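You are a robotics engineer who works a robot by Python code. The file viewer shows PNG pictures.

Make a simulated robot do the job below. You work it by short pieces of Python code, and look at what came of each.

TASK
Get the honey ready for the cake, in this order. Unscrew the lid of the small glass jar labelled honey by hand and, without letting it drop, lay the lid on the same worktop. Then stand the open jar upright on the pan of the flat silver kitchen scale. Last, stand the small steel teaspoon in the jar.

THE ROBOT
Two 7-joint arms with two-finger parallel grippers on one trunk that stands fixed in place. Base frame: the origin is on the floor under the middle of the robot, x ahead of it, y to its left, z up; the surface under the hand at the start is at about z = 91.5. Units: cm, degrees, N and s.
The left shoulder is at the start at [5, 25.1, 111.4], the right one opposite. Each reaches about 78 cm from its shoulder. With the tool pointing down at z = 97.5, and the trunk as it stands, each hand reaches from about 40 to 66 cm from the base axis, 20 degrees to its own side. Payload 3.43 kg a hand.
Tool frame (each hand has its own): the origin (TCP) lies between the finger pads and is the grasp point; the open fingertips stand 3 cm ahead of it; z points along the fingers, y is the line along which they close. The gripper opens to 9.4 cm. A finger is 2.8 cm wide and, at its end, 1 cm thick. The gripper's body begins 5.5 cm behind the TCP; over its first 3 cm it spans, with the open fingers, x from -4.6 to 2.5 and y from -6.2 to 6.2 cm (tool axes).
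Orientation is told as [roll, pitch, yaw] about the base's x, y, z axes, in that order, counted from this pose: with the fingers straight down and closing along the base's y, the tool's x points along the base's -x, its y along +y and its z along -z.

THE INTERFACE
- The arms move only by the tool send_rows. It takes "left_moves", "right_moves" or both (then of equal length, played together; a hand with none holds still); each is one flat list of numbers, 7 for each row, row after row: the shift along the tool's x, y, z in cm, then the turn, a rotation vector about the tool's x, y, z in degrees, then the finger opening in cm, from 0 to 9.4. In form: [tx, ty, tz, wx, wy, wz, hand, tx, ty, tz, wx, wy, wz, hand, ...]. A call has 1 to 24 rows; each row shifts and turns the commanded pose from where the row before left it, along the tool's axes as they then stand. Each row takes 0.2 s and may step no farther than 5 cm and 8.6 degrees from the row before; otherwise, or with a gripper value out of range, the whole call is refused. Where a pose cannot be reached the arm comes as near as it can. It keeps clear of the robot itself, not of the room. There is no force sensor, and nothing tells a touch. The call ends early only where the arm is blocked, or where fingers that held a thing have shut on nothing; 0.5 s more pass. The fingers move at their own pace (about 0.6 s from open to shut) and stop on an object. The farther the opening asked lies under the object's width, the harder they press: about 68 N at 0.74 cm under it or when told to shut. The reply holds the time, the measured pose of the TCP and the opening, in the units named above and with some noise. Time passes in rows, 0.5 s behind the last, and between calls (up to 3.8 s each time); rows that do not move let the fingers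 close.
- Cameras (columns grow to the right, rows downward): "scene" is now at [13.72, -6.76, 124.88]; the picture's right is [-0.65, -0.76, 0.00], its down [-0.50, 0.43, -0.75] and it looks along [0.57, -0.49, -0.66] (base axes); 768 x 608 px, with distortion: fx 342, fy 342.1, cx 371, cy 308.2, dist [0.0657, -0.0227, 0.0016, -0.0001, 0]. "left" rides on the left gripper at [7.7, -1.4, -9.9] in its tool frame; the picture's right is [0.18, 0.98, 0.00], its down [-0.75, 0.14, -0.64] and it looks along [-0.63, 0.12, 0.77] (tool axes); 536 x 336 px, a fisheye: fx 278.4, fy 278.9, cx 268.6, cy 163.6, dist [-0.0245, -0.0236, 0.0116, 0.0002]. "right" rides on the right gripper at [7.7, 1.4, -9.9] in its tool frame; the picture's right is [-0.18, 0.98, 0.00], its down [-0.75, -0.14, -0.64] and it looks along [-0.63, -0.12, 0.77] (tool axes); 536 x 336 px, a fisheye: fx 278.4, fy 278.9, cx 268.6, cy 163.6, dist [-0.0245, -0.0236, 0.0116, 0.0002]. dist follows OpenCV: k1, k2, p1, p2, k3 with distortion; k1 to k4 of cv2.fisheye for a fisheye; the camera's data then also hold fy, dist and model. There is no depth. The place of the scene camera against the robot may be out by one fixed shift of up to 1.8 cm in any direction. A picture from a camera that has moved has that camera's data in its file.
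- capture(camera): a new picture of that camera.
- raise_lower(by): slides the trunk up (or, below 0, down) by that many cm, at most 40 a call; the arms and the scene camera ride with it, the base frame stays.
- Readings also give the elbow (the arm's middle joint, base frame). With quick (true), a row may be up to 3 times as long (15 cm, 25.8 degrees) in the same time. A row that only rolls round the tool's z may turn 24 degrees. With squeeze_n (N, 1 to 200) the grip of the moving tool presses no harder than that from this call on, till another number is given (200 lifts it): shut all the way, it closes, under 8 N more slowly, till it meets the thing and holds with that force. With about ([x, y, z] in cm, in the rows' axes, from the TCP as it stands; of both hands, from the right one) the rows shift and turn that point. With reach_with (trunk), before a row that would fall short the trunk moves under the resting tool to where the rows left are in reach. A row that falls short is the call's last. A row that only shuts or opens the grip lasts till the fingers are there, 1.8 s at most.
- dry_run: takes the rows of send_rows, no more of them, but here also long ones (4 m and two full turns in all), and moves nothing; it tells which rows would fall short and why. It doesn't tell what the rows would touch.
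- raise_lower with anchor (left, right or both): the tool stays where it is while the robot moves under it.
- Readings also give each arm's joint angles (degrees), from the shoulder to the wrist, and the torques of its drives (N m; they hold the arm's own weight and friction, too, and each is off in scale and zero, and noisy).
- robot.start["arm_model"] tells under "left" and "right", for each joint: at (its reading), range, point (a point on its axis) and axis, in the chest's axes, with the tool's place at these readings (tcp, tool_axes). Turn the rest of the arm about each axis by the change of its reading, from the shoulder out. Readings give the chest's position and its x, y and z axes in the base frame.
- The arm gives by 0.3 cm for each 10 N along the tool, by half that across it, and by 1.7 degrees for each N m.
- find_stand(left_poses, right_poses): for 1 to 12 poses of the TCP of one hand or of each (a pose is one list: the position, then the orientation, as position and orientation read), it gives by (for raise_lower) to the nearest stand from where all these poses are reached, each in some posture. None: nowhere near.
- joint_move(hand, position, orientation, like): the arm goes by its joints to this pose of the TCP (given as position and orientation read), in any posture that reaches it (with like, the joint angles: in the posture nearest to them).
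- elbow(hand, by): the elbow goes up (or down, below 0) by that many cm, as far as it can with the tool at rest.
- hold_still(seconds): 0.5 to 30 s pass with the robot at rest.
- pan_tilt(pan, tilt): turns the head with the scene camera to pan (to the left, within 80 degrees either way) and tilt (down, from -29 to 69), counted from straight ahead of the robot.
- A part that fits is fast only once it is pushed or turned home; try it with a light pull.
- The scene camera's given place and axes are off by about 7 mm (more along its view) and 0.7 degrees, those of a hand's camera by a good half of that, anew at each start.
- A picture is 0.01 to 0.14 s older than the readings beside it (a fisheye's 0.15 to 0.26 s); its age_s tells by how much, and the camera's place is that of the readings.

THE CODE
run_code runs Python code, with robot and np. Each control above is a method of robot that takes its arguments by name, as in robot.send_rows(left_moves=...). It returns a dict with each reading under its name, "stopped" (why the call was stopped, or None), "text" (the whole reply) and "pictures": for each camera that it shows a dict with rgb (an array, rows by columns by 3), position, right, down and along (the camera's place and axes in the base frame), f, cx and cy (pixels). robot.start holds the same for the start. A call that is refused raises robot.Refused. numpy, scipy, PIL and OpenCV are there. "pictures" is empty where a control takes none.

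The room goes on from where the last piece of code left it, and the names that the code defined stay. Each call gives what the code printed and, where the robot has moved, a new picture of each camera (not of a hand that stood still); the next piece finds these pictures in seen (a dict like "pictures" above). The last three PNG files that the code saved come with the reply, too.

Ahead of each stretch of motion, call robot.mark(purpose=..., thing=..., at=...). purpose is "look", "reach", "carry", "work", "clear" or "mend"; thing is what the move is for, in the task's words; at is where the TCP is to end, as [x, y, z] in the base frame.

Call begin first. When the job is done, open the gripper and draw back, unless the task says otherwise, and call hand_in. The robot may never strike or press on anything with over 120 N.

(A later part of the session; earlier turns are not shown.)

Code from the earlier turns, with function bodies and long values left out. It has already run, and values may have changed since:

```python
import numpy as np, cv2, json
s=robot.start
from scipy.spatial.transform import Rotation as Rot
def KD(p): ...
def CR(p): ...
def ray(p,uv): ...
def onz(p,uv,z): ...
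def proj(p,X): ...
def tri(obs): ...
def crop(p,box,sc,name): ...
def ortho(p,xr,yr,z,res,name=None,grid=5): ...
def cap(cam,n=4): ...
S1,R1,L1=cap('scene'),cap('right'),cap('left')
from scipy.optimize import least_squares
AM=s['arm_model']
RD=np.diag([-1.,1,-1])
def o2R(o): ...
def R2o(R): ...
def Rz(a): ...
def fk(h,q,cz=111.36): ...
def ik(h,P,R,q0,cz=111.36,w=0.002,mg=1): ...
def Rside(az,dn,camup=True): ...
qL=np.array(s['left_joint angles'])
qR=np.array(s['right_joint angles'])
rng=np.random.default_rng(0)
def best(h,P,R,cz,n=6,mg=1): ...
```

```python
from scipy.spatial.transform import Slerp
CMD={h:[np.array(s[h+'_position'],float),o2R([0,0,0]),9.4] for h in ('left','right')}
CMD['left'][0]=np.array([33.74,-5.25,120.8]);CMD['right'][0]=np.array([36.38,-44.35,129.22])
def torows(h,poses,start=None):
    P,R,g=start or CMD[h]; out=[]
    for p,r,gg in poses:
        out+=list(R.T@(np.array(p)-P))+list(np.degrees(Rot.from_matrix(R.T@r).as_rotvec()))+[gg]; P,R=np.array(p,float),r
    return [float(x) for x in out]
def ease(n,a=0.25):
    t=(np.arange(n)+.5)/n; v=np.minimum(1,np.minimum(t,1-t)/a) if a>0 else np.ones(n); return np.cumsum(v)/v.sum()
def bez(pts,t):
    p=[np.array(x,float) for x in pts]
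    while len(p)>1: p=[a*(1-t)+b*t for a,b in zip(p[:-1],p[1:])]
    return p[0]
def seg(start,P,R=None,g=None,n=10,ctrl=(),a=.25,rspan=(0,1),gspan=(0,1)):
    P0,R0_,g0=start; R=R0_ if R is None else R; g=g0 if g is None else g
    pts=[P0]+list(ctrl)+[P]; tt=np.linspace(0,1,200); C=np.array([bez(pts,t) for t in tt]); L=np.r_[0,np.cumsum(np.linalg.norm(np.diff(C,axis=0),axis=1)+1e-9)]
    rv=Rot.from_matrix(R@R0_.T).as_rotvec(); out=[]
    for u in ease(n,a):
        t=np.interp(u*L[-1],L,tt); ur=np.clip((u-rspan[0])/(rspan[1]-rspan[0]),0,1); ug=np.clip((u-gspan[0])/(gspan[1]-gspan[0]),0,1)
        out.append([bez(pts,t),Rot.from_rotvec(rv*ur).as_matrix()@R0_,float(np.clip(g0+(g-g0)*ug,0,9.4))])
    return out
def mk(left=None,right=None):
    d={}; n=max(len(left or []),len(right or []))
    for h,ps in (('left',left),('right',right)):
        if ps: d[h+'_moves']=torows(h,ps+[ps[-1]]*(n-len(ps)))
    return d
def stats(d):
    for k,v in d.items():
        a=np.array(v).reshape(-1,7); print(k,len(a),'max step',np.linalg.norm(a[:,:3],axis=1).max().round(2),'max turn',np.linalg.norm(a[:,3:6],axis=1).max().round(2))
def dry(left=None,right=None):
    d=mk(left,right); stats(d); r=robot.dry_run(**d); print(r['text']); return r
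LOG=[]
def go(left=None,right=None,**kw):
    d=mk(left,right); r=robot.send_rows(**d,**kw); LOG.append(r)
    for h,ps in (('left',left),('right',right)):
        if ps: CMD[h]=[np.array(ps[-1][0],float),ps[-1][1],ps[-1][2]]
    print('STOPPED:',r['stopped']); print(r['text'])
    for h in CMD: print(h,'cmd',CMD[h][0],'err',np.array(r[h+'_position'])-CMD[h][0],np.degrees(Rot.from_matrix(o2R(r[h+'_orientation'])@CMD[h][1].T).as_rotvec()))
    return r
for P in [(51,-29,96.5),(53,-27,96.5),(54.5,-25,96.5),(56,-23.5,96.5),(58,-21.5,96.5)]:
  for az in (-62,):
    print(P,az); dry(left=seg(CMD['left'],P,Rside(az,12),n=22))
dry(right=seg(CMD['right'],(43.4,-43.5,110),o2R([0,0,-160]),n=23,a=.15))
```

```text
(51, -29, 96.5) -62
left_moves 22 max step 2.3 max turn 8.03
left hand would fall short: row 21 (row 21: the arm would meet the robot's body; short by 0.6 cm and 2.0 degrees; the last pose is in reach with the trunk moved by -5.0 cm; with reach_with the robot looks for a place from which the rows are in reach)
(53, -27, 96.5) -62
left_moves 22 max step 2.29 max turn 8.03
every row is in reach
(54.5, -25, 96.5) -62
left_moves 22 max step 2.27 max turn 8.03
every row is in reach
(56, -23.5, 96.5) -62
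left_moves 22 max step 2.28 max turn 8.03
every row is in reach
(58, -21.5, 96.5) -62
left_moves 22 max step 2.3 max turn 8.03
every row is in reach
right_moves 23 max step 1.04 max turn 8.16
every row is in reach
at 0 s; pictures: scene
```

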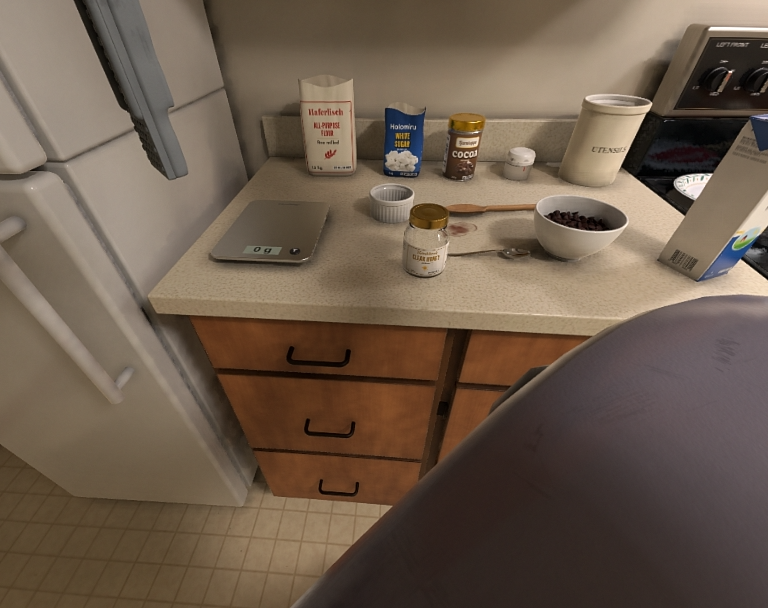

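```python
def sim(h,poses,q,cz=111.36,every=4):
    for i,(p,r,g) in enumerate(poses):
        q,e,a=ik(h,np.array(p),r,q,cz,w=0.002,mg=0)
        if i%every==every-1 or i==len(poses)-1: print(i,np.array(p),q.round(),'err',round(e,2),round(a,1),'elbow',fk(h,q,cz)[2][3])
    return q
a=seg(CMD['right'],(43.4,-43.5,103),o2R([0,0,-150]),n=23,a=.15)
q=sim('right',a,qR)
b=seg(a[-1],(53,-27,103),o2R([0,0,-150]),n=8)
q=sim('right',b,q)
for y in (-120,-130,-140,-150,-160,-170):
    ps=[[np.array([40,-44,116]),o2R([0,0,y/2]),9.4],[np.array([43.4,-43.5,103]),o2R([0,0,y]),9.4],[np.array([53,-27,103]),o2R([0,0,y]),9.4]]+[[np.array([53,-27,103]),o2R([0,0,y+k]),9.4] for k in (100,200,280,290,300,310,320,330,340)]
    print(y);dry(right=ps)
```

```text
3 [ 37.2  -44.25 126.14] [  -9.  141.   18.   69.  138. -109.   18.] err 0.0 0.0 elbow [ 10.4  -43.17 134.48]
7 [ 38.64 -44.08 120.79] [ -8. 142.  10.  78. 141. -97.  49.] err 0.0 0.0 elbow [ 10.26 -43.07 134.59]
11 [ 40.07 -43.9  115.44] [-10. 145.   2.  85. 145. -86.  78.] err 0.0 0.0 elbow [ 11.26 -42.1  135.06]
15 [ 41.5  -43.73 110.09] [-15. 147.  -2.  89. 148. -75. 107.] err 0.0 0.0 elbow [ 13.32 -41.38 134.93]
19 [ 42.93 -43.56 104.74] [-21. 147.  -3.  91. 148. -66. 138.] err 0.0 0.0 elbow [ 15.96 -41.41 133.81]
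22 [ 43.4 -43.5 103. ] [-24. 147.  -3.  91. 148. -64. 148.] err 0.0 0.0 elbow [ 16.92 -41.41 133.31]
3 [ 48.2  -35.25 103.  ] [-36. 147.  19.  86. 139. -69. 164.] err 0.0 0.0 elbow [ 21.27 -40.78 130.84]
7 [ 53. -27. 103.] [-54. 147.  48.  73. 127. -80. 172.] err 0.93 4.8 elbow [ 26.69 -40.08 125.33]
-120
right_moves 12 max step 19.09 max turn 100.0
right hand would fall short: row 12 (row 12: joint 1, 7 at its end (1 is at the shoulder); short by 0.3 cm and 13.0 degrees; another posture of the arm reaches the last pose; with reach_with the robot looks for a place from which the rows are in reach)
-130
right_moves 12 max step 19.09 max turn 100.0
every row is in reach
-140
right_moves 12 max step 19.09 max turn 100.0
every row is in reach
-150
right_moves 12 max step 19.09 max turn 100.0
right hand would fall short: row 3 (row 3: joint 2, 7 at its end (1 is at the shoulder); short by 4.6 cm and 0.0 degrees; another posture of the arm reaches the last pose; with reach_with the robot looks for a place from which the rows are in reach)
-160
right_moves 12 max step 19.09 max turn 100.0
right hand would fall short: row 3, 4 (row 3: joint 2, 7 at its end (1 is at the shoulder); short by 10.5 cm and 0.0 degrees; another posture of the arm reaches the last pose; with reach_with the robot looks for a place from which the rows are in reach)
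-170
right_moves 12 max step 19.09 max turn 100.0
right hand would fall short: row 3, 4 (row 3: joint 2, 7 at its end (1 is at the shoulder); short by 16.4 cm and 0.0 degrees; another posture of the arm reaches the last pose; with reach_with the robot looks for a place from which the rows are in reach)
at 0 s; pictures: scene
```

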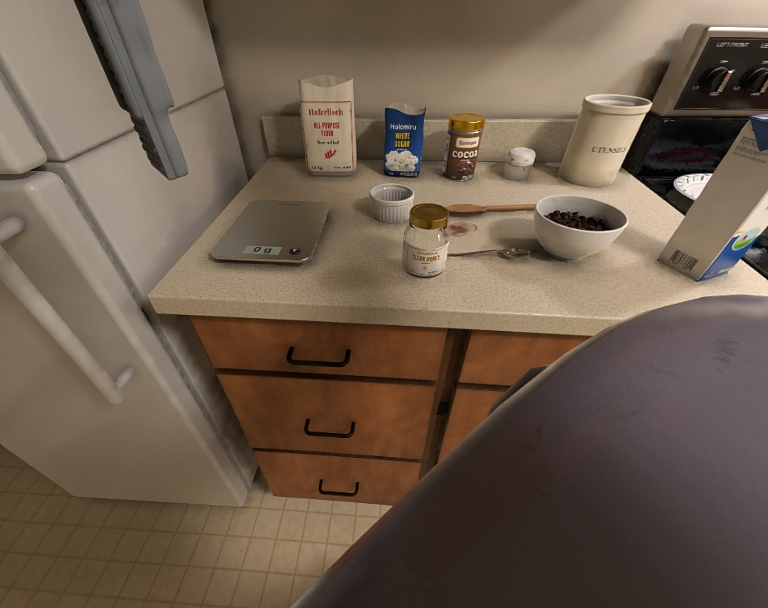

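```python
RL=Rside(-62,12); H=np.array([53,-27,96.7])
pl=seg(CMD['left'],H-10*RL[:,2]+[0,0,0.5],RL,n=22,a=.2)
pr=seg(CMD['right'],(43.3,-43.5,109.5),o2R([0,0,-135]),g=8.4,n=22,a=.2)
r=dry(left=pl,right=pr)
sim('left',pl,qL)
if 'every row' in r['text']:
    robot.mark(purpose='reach',thing='small glass jar labelled honey',at=[43.3,-43.5,109.5])
    r=go(left=pl,right=pr)
```

```text
left_moves 22 max step 1.65 max turn 7.53
right_moves 22 max step 1.19 max turn 7.65
every row is in reach
3 [ 35.25  -6.6  118.58] [117.  -3. -72.  71. -63. 105. -86.] err 0.0 0.0 elbow [ 31.19  21.84 125.24]
7 [ 38.58  -9.58 113.7 ] [105.   4. -72.  78. -66.  84. -67.] err 0.0 0.0 elbow [ 33.67  25.37 119.58]
11 [ 41.91 -12.55 108.82] [ 93.  10. -75.  87. -75.  58. -47.] err 0.0 0.0 elbow [ 34.57  28.37 113.51]
15 [ 45.23 -15.52 103.94] [ 83.  11. -80.  92. -99.  33. -14.] err 0.0 0.0 elbow [ 34.36  29.06 107.91]
19 [ 48.03 -18.03  99.83] [  60.    4.  -68.   89. -143.   32.   19.] err 0.0 0.0 elbow [31.13 25.14 96.98]
21 [ 48.41 -18.36  99.28] [  56.    2.  -66.   89. -148.   32.   21.] err 0.0 0.0 elbow [30.26 24.23 95.53]
STOPPED: None
time_s: 4.9
left_position: [48.34, -18.42, 99.3]
left_orientation: [0.2, 78.0, 118.1]
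left_grip_width: 9.41
left_joint angles: [64.0, 4.5, -75.2, 88.6, -152.4, 27.7, 35.9]
left_joint torques: [11.66, -3.73, 5.82, 3.14, -0.3, -1.01, 0.2]
left_elbow: [32.08, 25.46, 98.85]
right_position: [43.21, -43.36, 109.39]
right_orientation: [0.1, -0.1, -134.8]
right_grip_width: 8.41
right_joint angles: [-21.3, 134.8, 15.7, 85.5, 132.1, -83.2, 142.7]
right_joint torques: [9.11, 6.76, 4.09, -3.22, 0.03, -0.06, -0.01]
right_elbow: [14.51, -45.99, 130.58]
left joints allow a turn about the tool's z of: [230.0, -100.0]
right joints allow a turn about the tool's z of: [40.0, -320.0]
trunk travel left (down, up): [-32.9, 10.3]
chest position: [-0.03, -0.01, 111.35]
chest axes: [[1.0, 0.0, 0.0001], [0.0, 1.0, 0.0], [-0.0001, 0.0, 1.0]]
head pan, tilt: [-40.6, 41.2]
left cmd [ 48.41 -18.36  99.28] err [-0.07 -0.06  0.02] [-0.02  0.04 -0.1 ]
right cmd [ 43.3 -43.5 109.5] err [-0.09  0.14 -0.11] [-0.14 -0.    0.2 ]
at 5 s; pictures: scene, right, left
```

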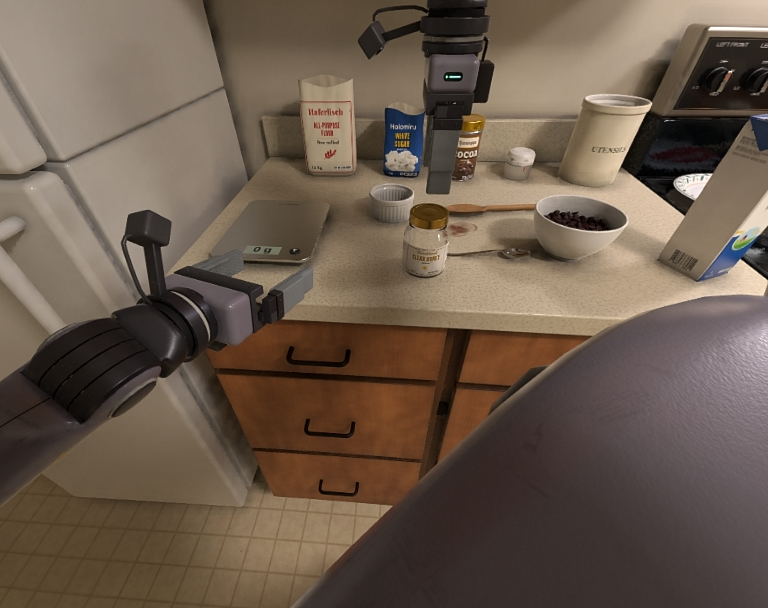

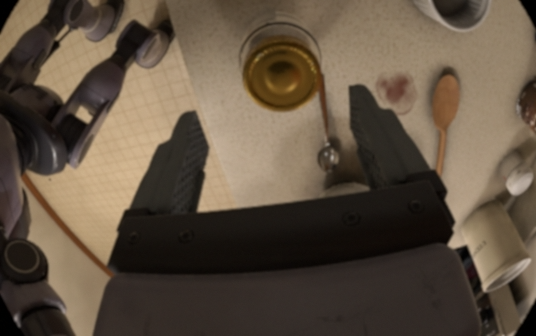

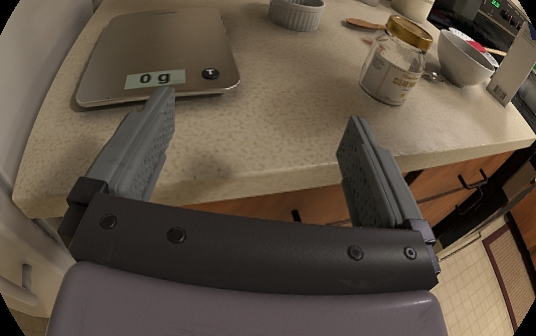

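```python
S2,R2,L2=cap('scene'),cap('right'),cap('left')
for p in (S2,R2,L2): print(p['position'],p['along'])
crop(R2,(220,0,480,180),6,'a.png')
crop(L2,(330,0,470,120),9,'b.png')
crop(S2,(360,160,540,290),8,'c.png')
```

```text
[ 13.72  -6.76 124.88] [ 0.57 -0.49 -0.66]
[ 49.84 -38.98 119.53] [-0.53 -0.36 -0.77]
[ 45.92 -10.56 109.04] [ 0.19 -0.6  -0.78]
at 5 s; pictures: a.png, b.png, c.png
```

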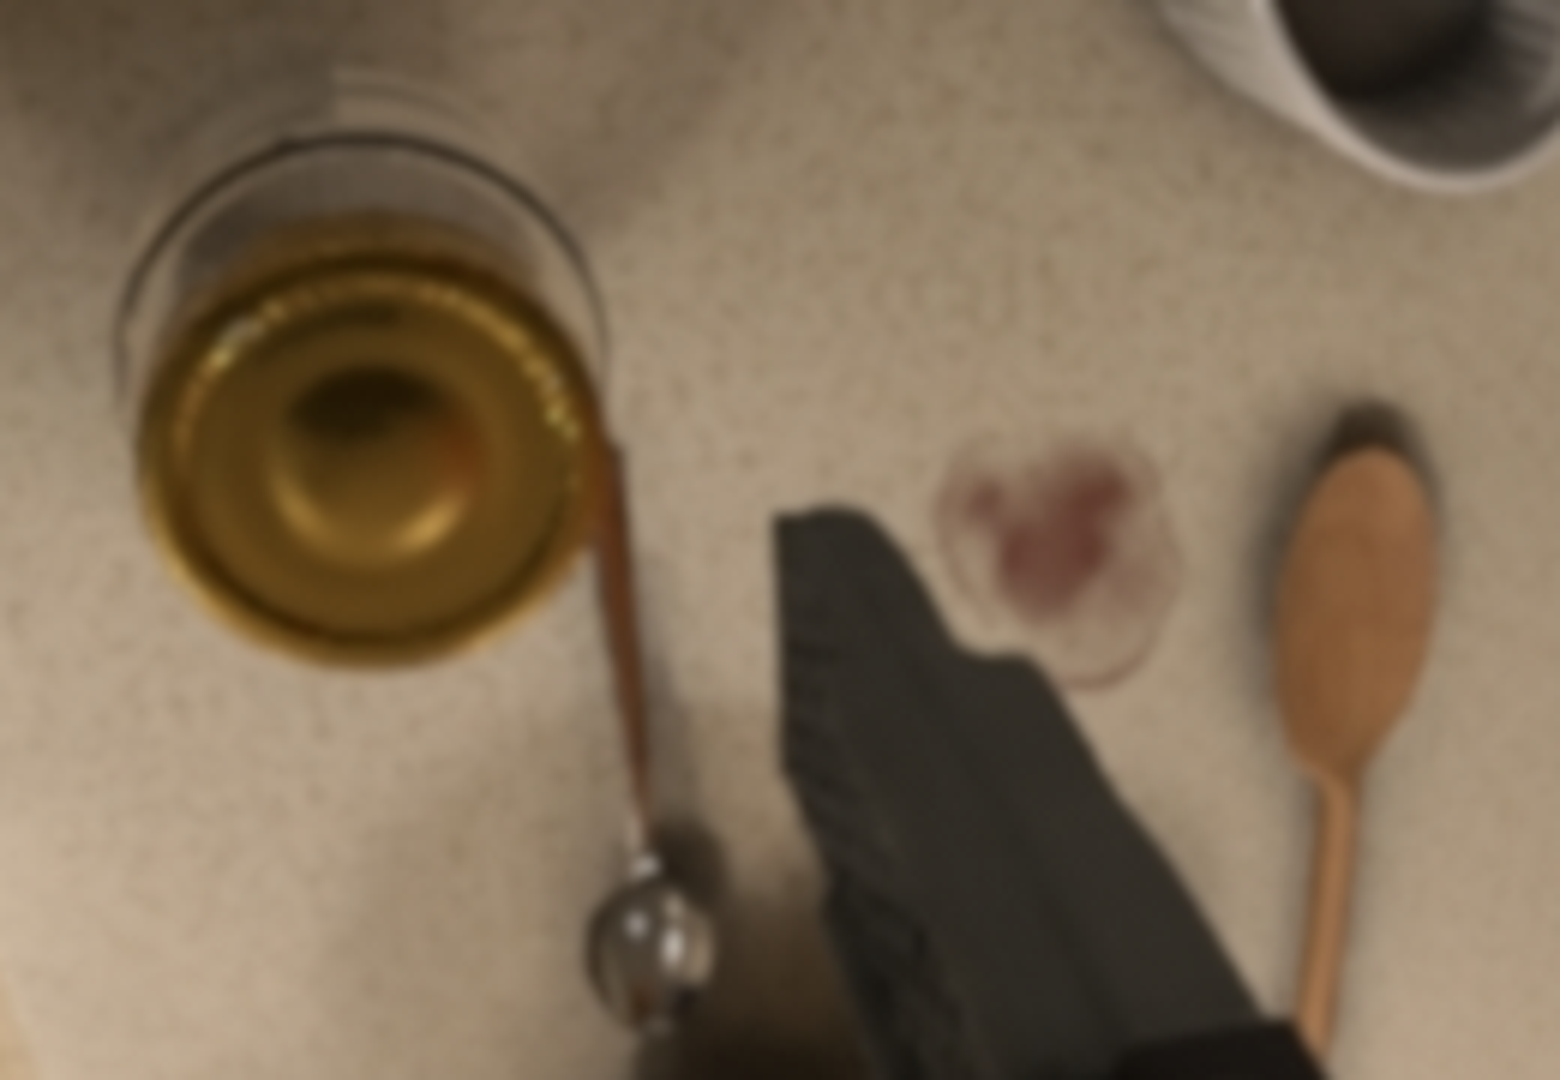

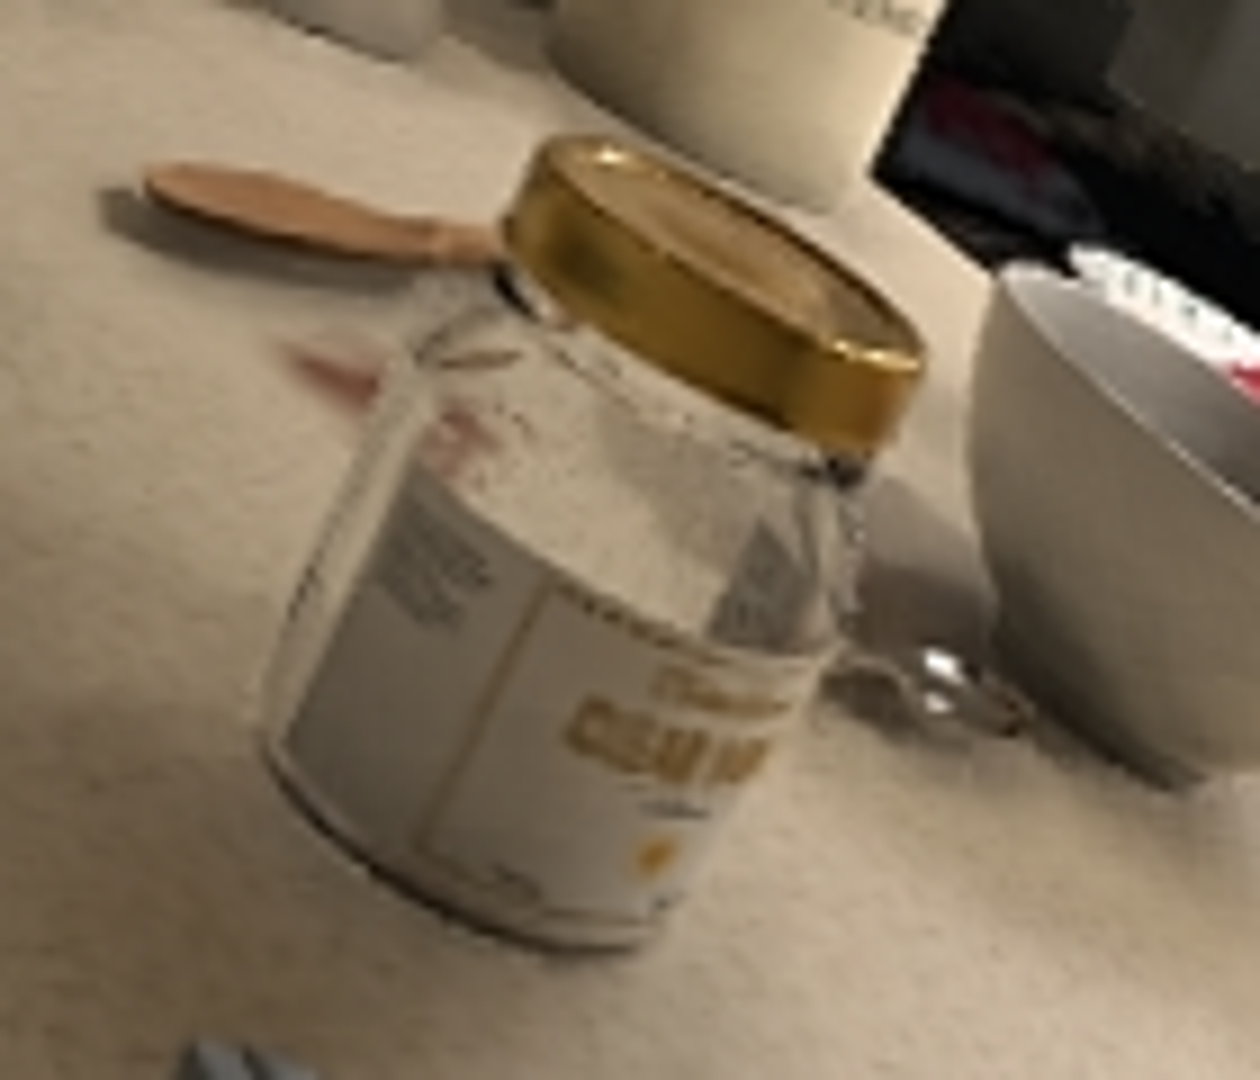

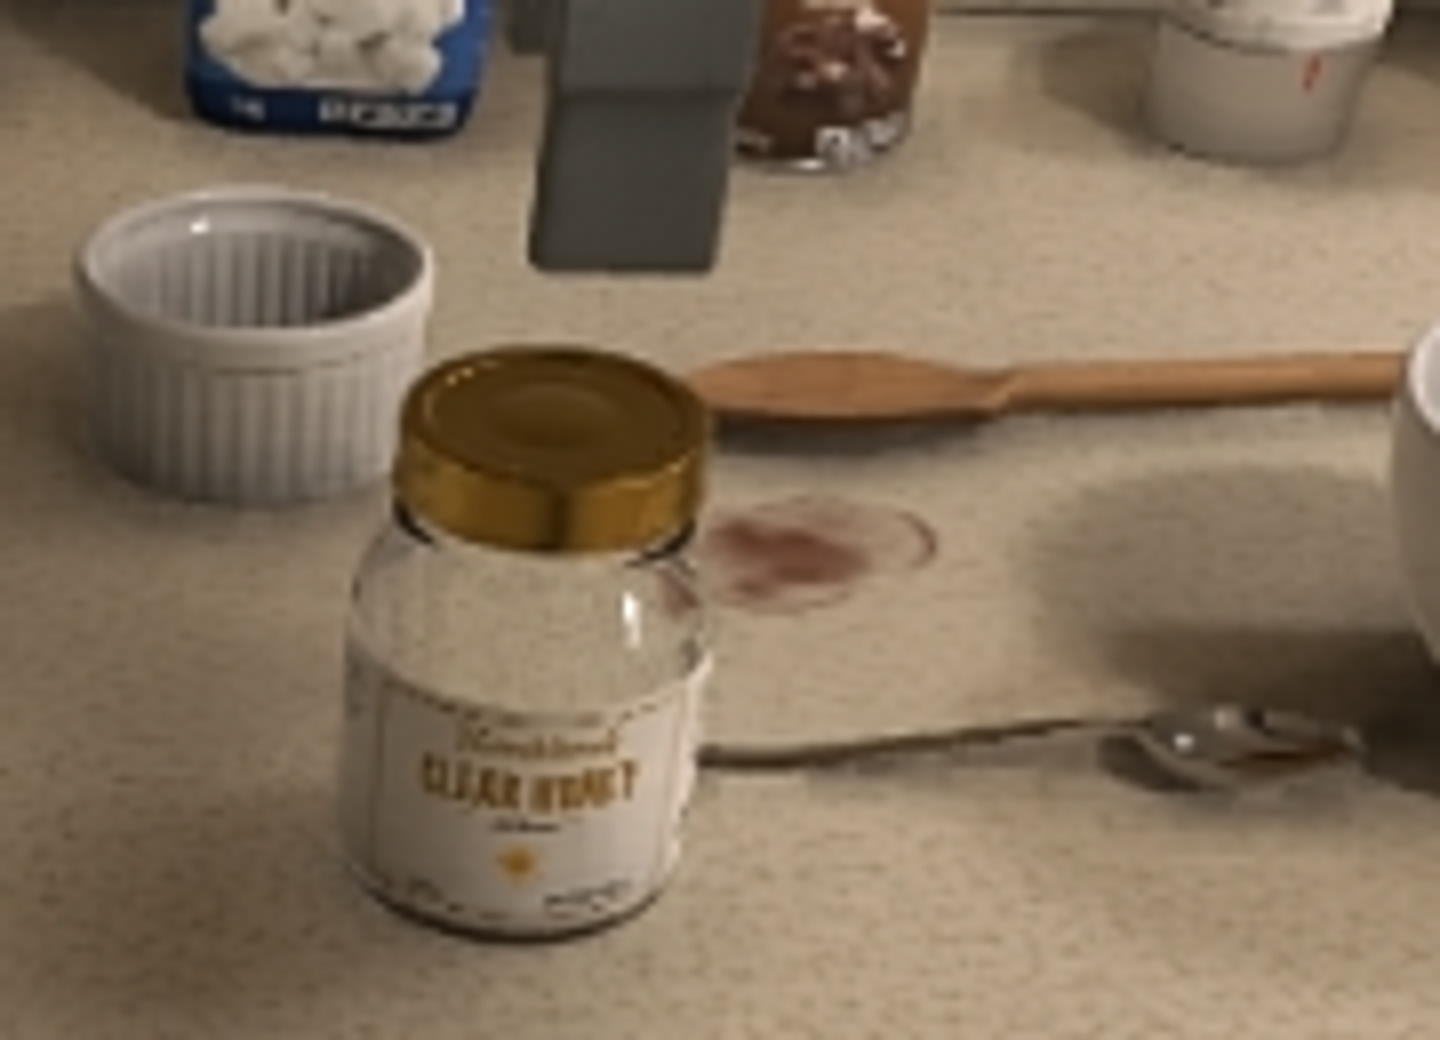

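```python
crop(L2,(0,0,380,240),4,'a.png')
crop(S2,(180,180,360,310),8,'b.png')
crop(R2,(140,60,420,220),5,'c.png')
```

```text
at 5 s; pictures: a.png, b.png, c.png
```

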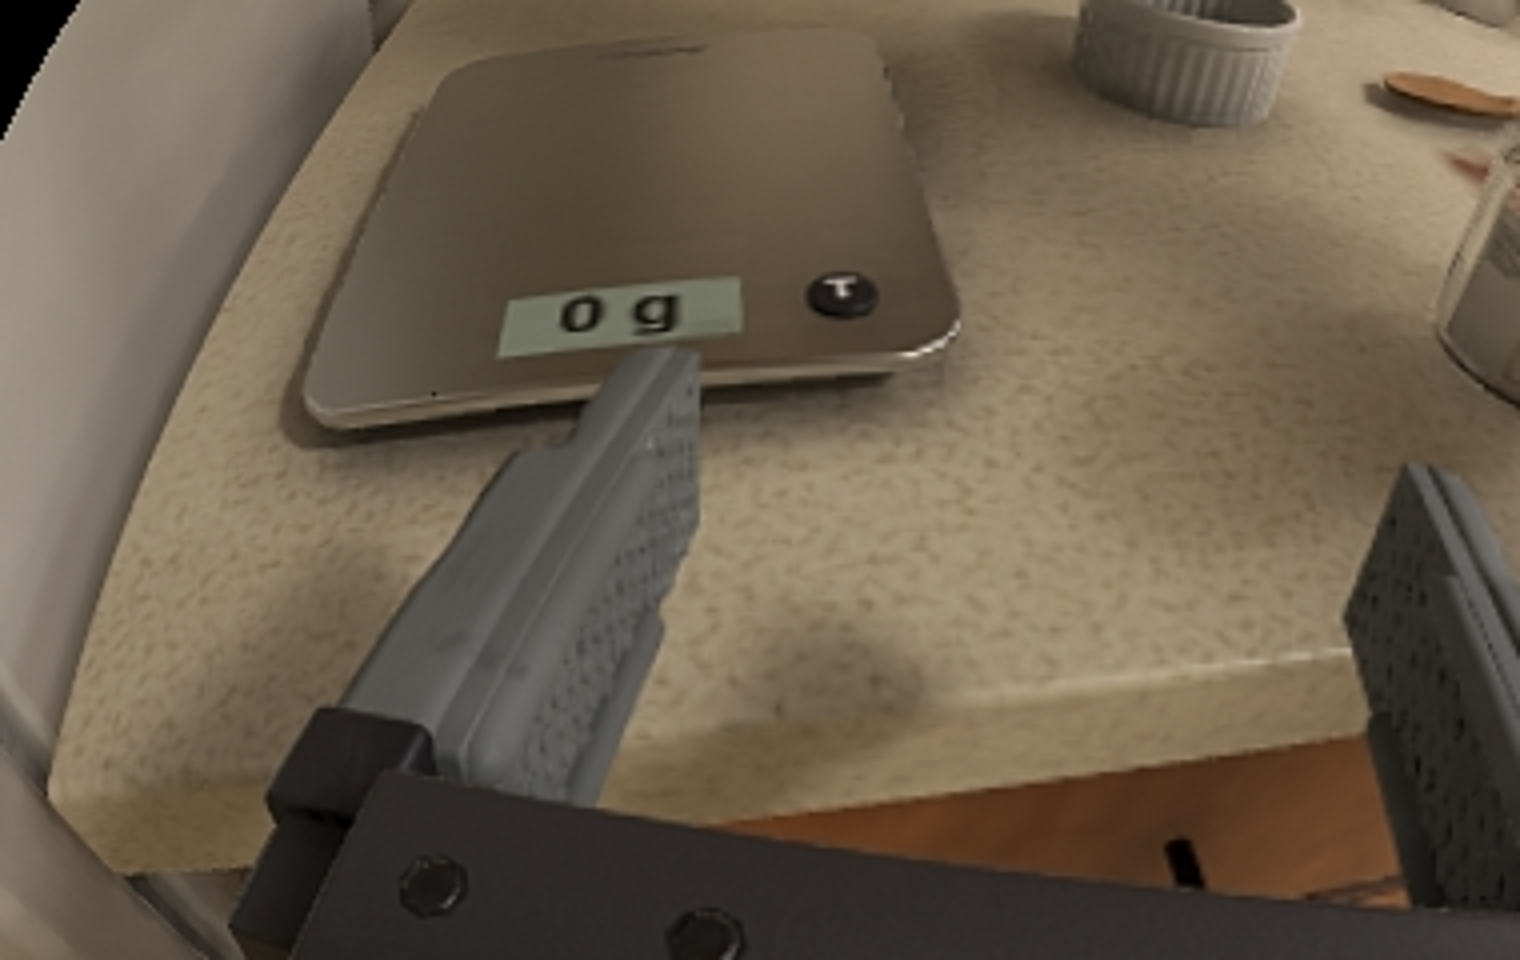

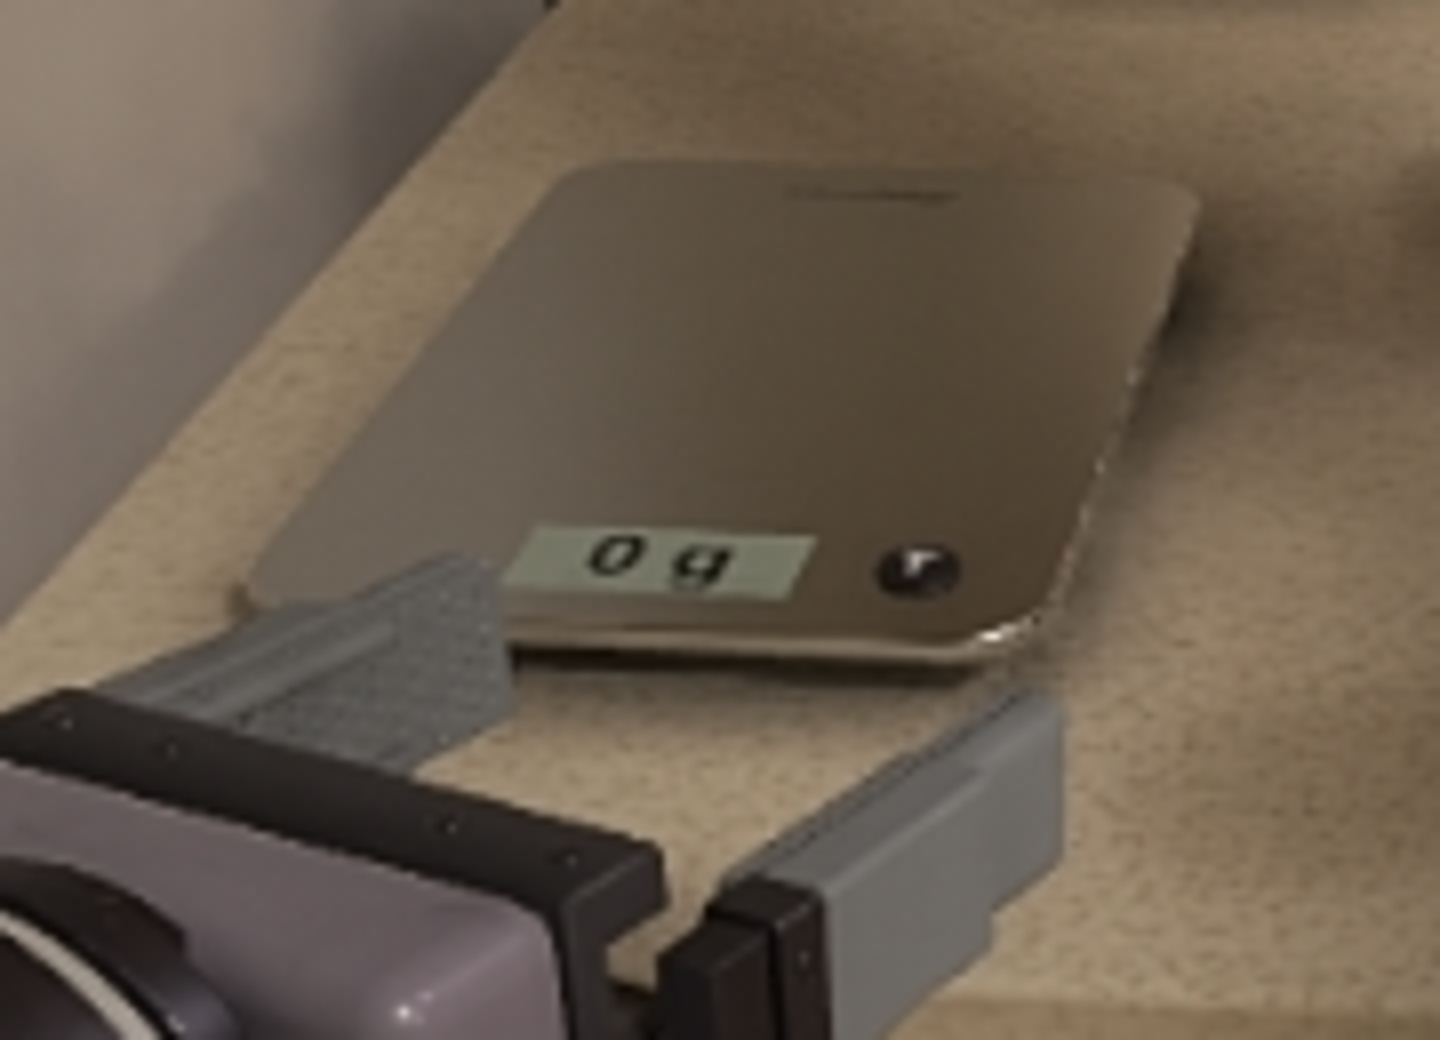

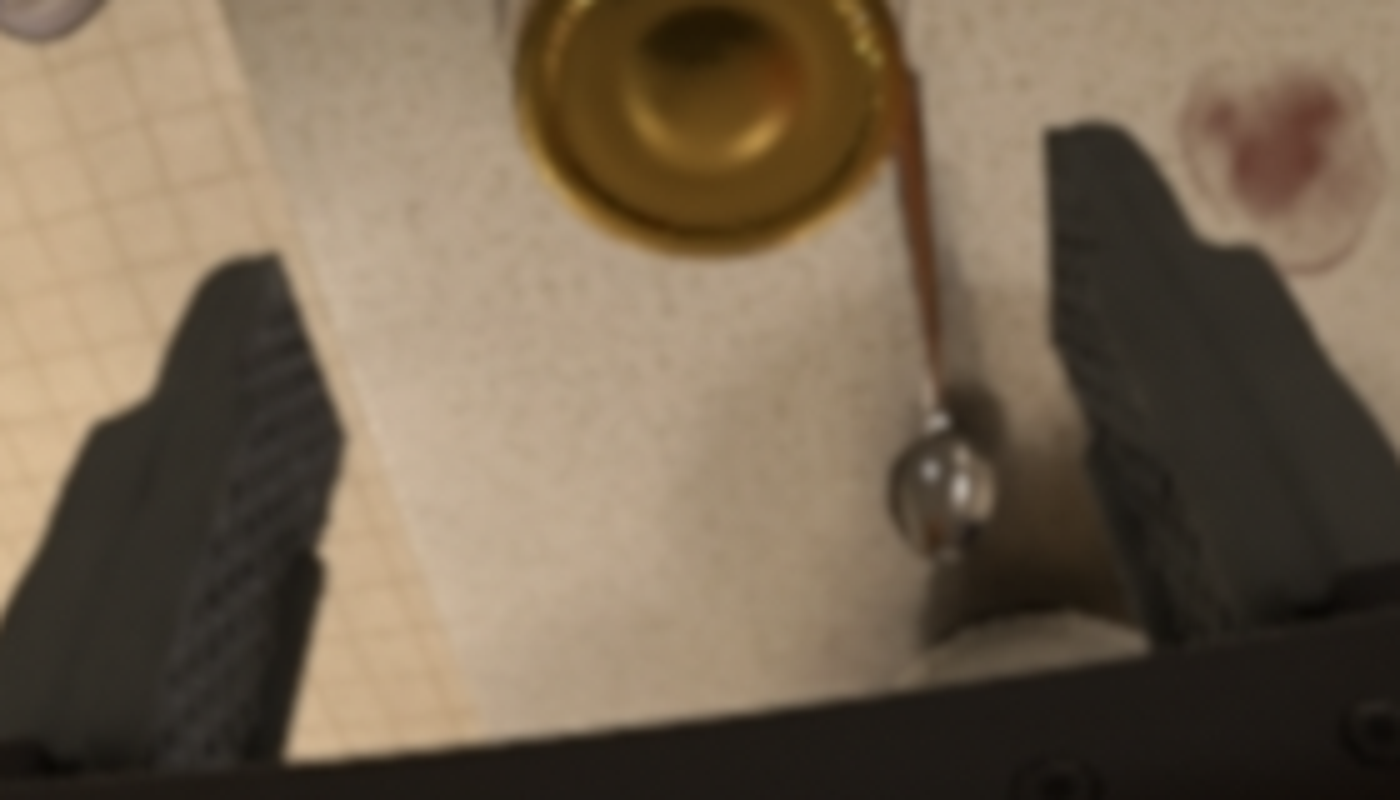

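```python
crop(R1,(160,0,400,210),6,'d.png')
crop(L1,(0,20,260,220),6,'e.png')
crop(S1,(130,240,390,450),6,'f.png')
```

```text
at 5 s; pictures: d.png, e.png, f.png
```

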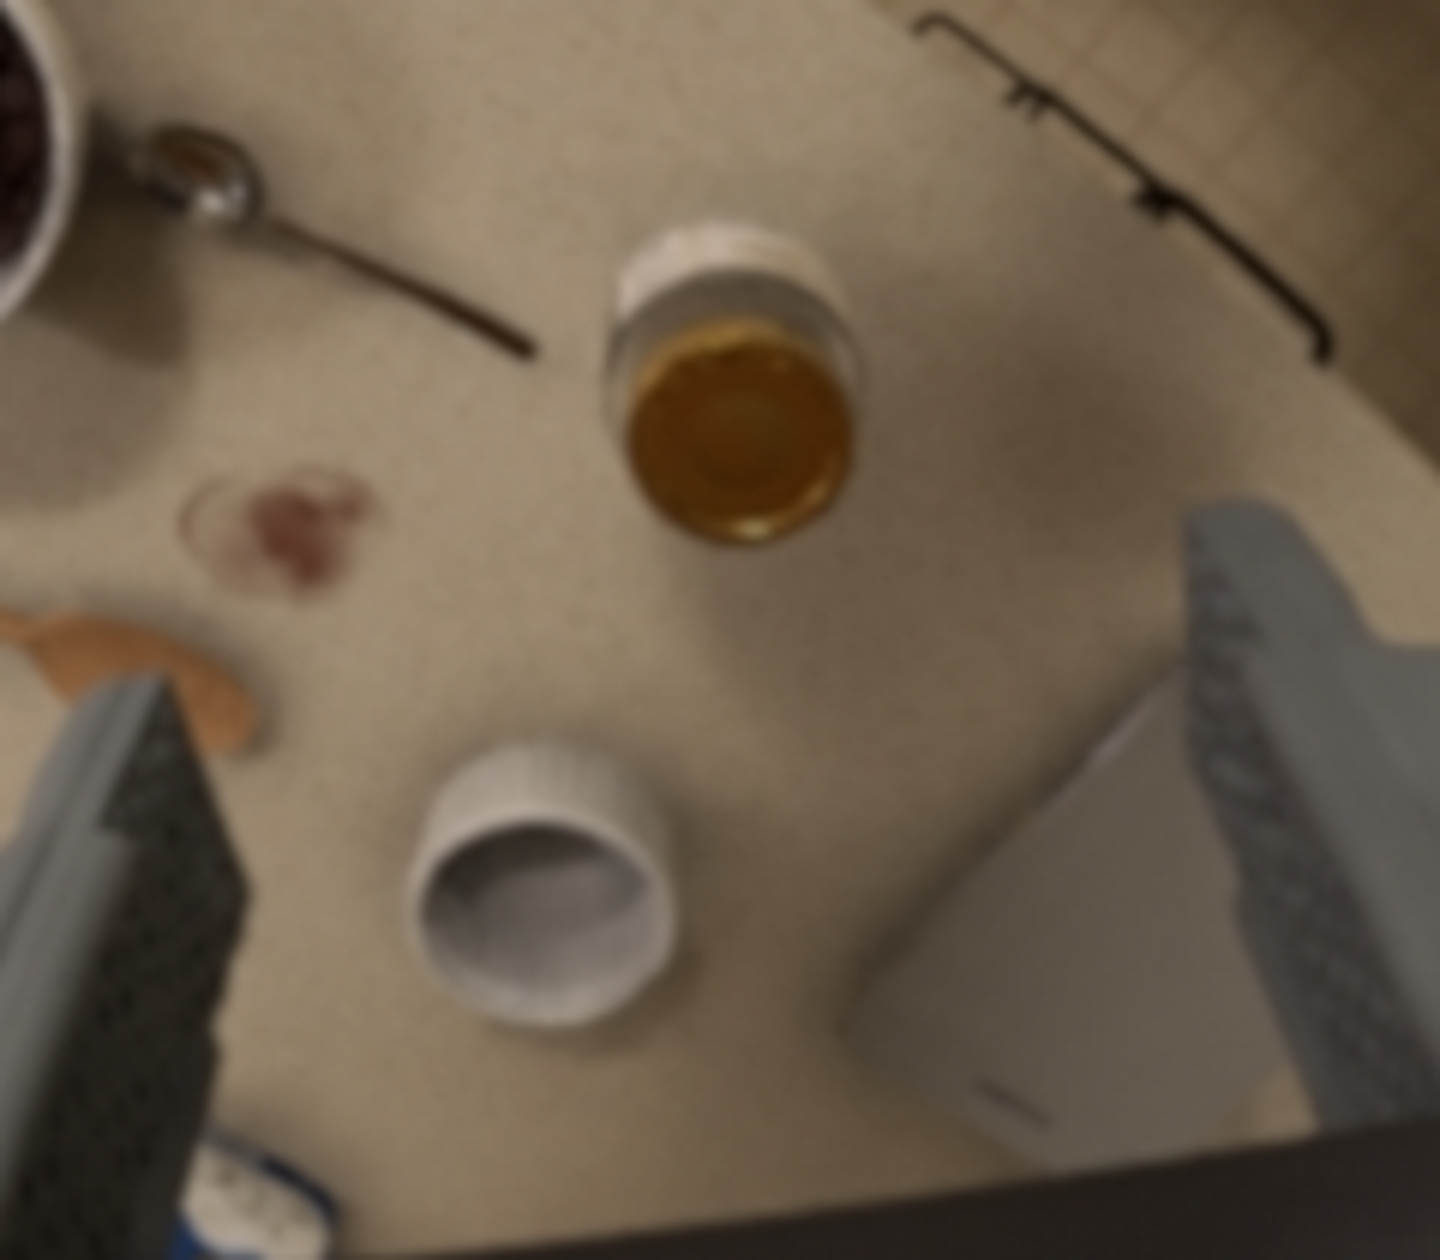

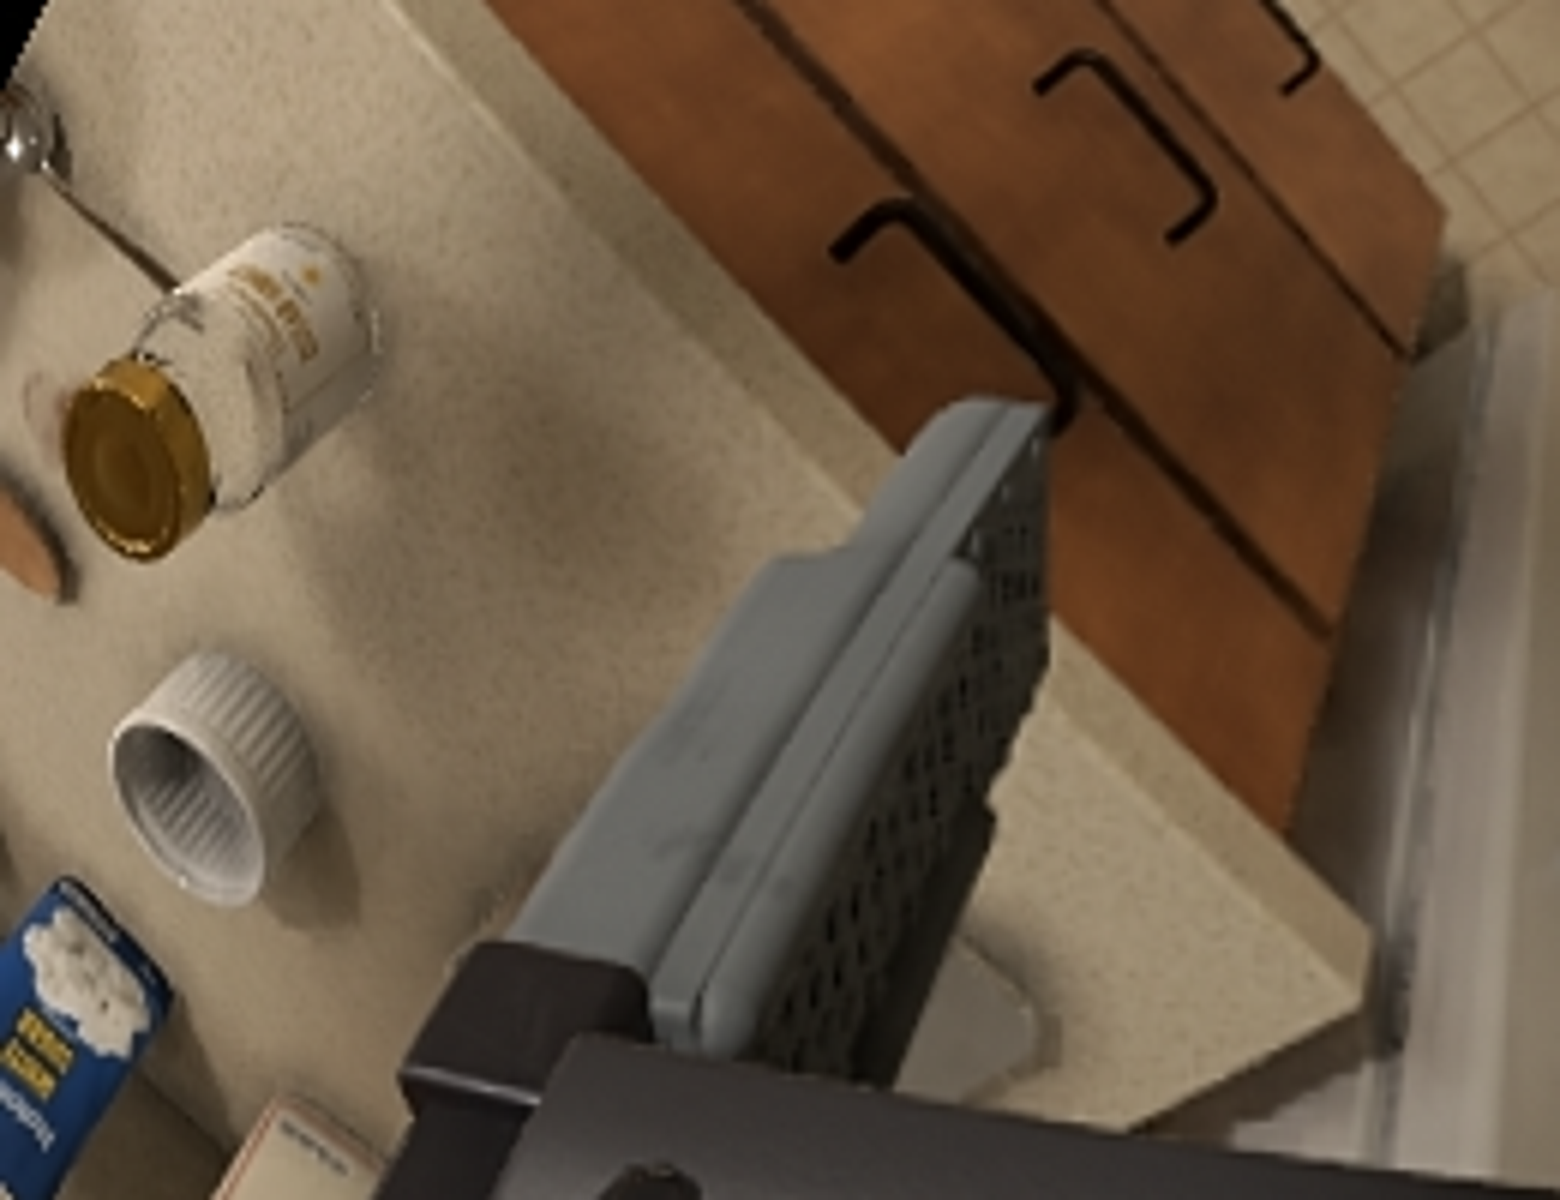

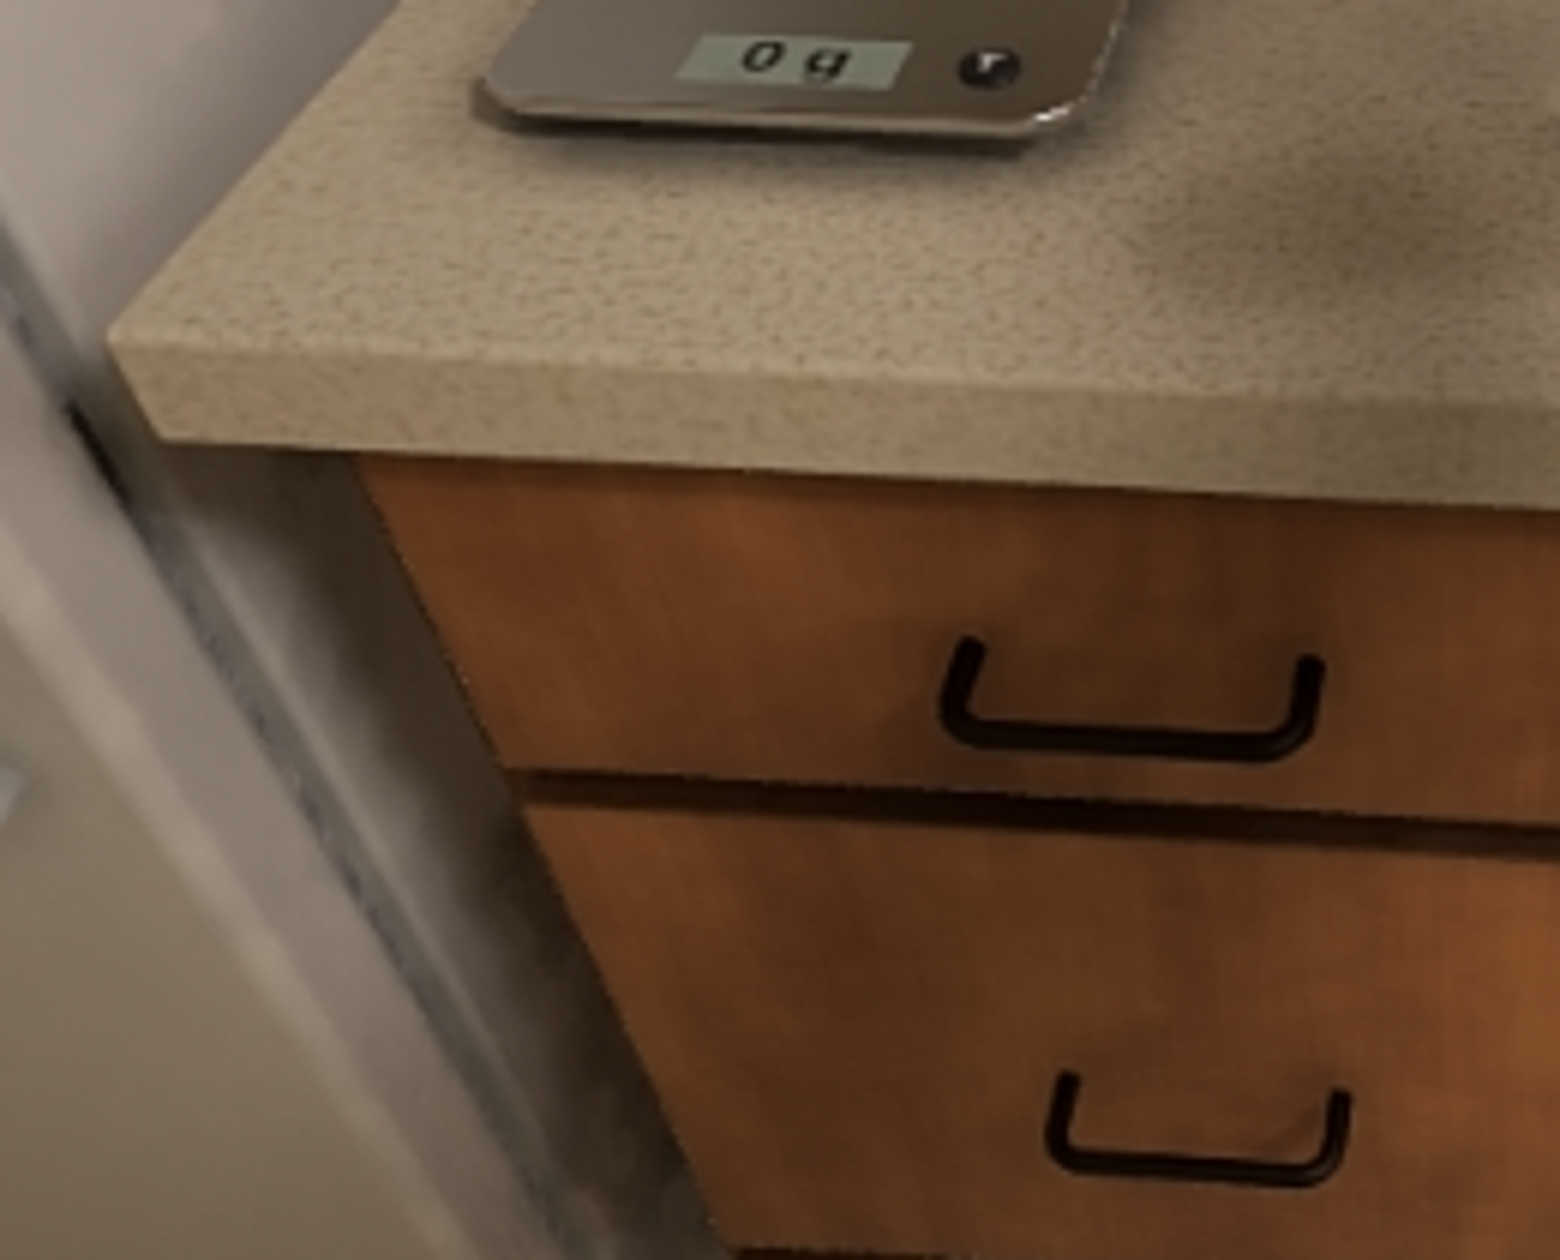

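```python
def C(x0,y0,sc): return lambda X,Y:(x0+X/sc-.5,y0+Y/sc-.5)
r2=C(220,0,6);l2=C(330,0,9);s2=C(360,160,8);l2b=C(0,0,4);s2b=C(180,180,8);r2b=C(140,60,5);r1=C(160,0,6);l1=C(0,20,6);s1=C(130,240,6)
PICS={'S':(S2,'scene'),'R1':(R1,'right'),'R2':(R2,'right'),'L1':(L1,'left'),'L2':(L2,'left')}
OBS={
'lid':{'R2':r2(372,462),'L2':l2(732,250),'S':s2(557,413),'R1':r1(742,440),'L1':l1(122,468)},
'stainA':{'R2':r2(987,502),'R1':r1(347,503),'S':s2(750,590)},
'stainB':{'R2':r2(1100,492),'R1':r1(308,562),'S':s2(745,528)},
'stainC':{'R2':r2(1090,684),'R1':r1(186,522),'S':s2(932,545)},
'star':{'L2':l2(655,858),'S':s2(517,862),'L1':l1(311,273)},
'ram':{'R1':r1(541,914),'S':s2(255,262),'L1':l1(188,807)},
'tare':{'L2':l2b(843,294),'S':s2b(919,570)},
'dTL':{'L2':l2b(509,299),'S':s2b(537,525)},
'dTR':{'L2':l2b(739,276),'S':s2b(817,536)},
'dBR':{'L2':l2b(743,331),'S':s2b(787,601)},
'dBL':{'L2':l2b(497,359),'S':s1(676,82)},
'logo':{'L2':l2b(651,53),'S':s2b(872,194),'R1':r1(1011,1103)},
'cornT':{'L2':l2b(48,792),'S':s1(107,338),'L1':l1(1361,1005)},
'cornB':{'L2':l2b(113,874),'S':s1(163,440),'L1':l1(1372,925)},
'h1R':{'S':s1(1312,665),'L1':l1(838,256)},
'h2R':{'S':s1(1341,1097),'L1':l1(1041,90)},
'h2L':{'S':s1(1069,1078),'L1':l1(1172,238)},
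'wtip':{'R2':r2(1375,445),'L2':l2(142,180),'R1':r1(250,738),'L1':l1(52,597)},
'sptip':{'R2':r2(655,1036),'R1':r1(128,152),'S':s2(1362,738),'L2':l2(1030,718)},
}
FING=[('R2',8.4,-1,1,r2b(275,255)),('R2',8.4,-1,-1,r2b(345,437)),('R2',8.4,1,1,r2b(1045,130)),('R2',8.4,1,-1,r2b(1052,342)),
('R1',9.4,-1,1,r1(165,675)),('R1',9.4,-1,-1,r1(250,890)),('R1',9.4,1,1,r1(1183,510)),('R1',9.4,1,-1,r1(1190,765)),
('L2',9.4,-1,1,l2b(700,350)),('L2',9.4,-1,-1,l2b(699,522)),('L2',9.4,1,1,l2b(1407,463)),('L2',9.4,1,-1,l2b(1342,620))]
TOOL={'R1':(np.array([36.38,-44.35,129.22]),o2R([0,0,0])),'R2':(CMD['right'][0].copy(),CMD['right'][1]),'L2':(CMD['left'][0].copy(),CMD['left'][1]),'L1':(np.array([33.74,-5.25,120.8]),o2R([0,0,0]))}
np.set_printoptions(precision=3)
for k,(P,R) in TOOL.items(): print(k,R.T@(PICS[k][0]['position']-P),(R.T@CR(PICS[k][0])).T.ravel())
np.set_printoptions(precision=2)
```

```text
R1 [  7.54   1.5  -10.09] [-0.184  0.983 -0.    -0.754 -0.141 -0.642 -0.631 -0.118  0.767]
R2 [  7.821   1.428 -10.03 ] [-0.182  0.983 -0.002 -0.754 -0.14  -0.641 -0.631 -0.116  0.767]
L2 [ 7.872 -1.467 -9.911] [ 0.185  0.983  0.    -0.754  0.142 -0.641 -0.63   0.119  0.767]
L1 [  7.8   -1.38 -10.07] [ 0.185  0.983 -0.    -0.754  0.142 -0.642 -0.631  0.119  0.767]
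at 5 s; pictures: none, as the robot has not moved
```

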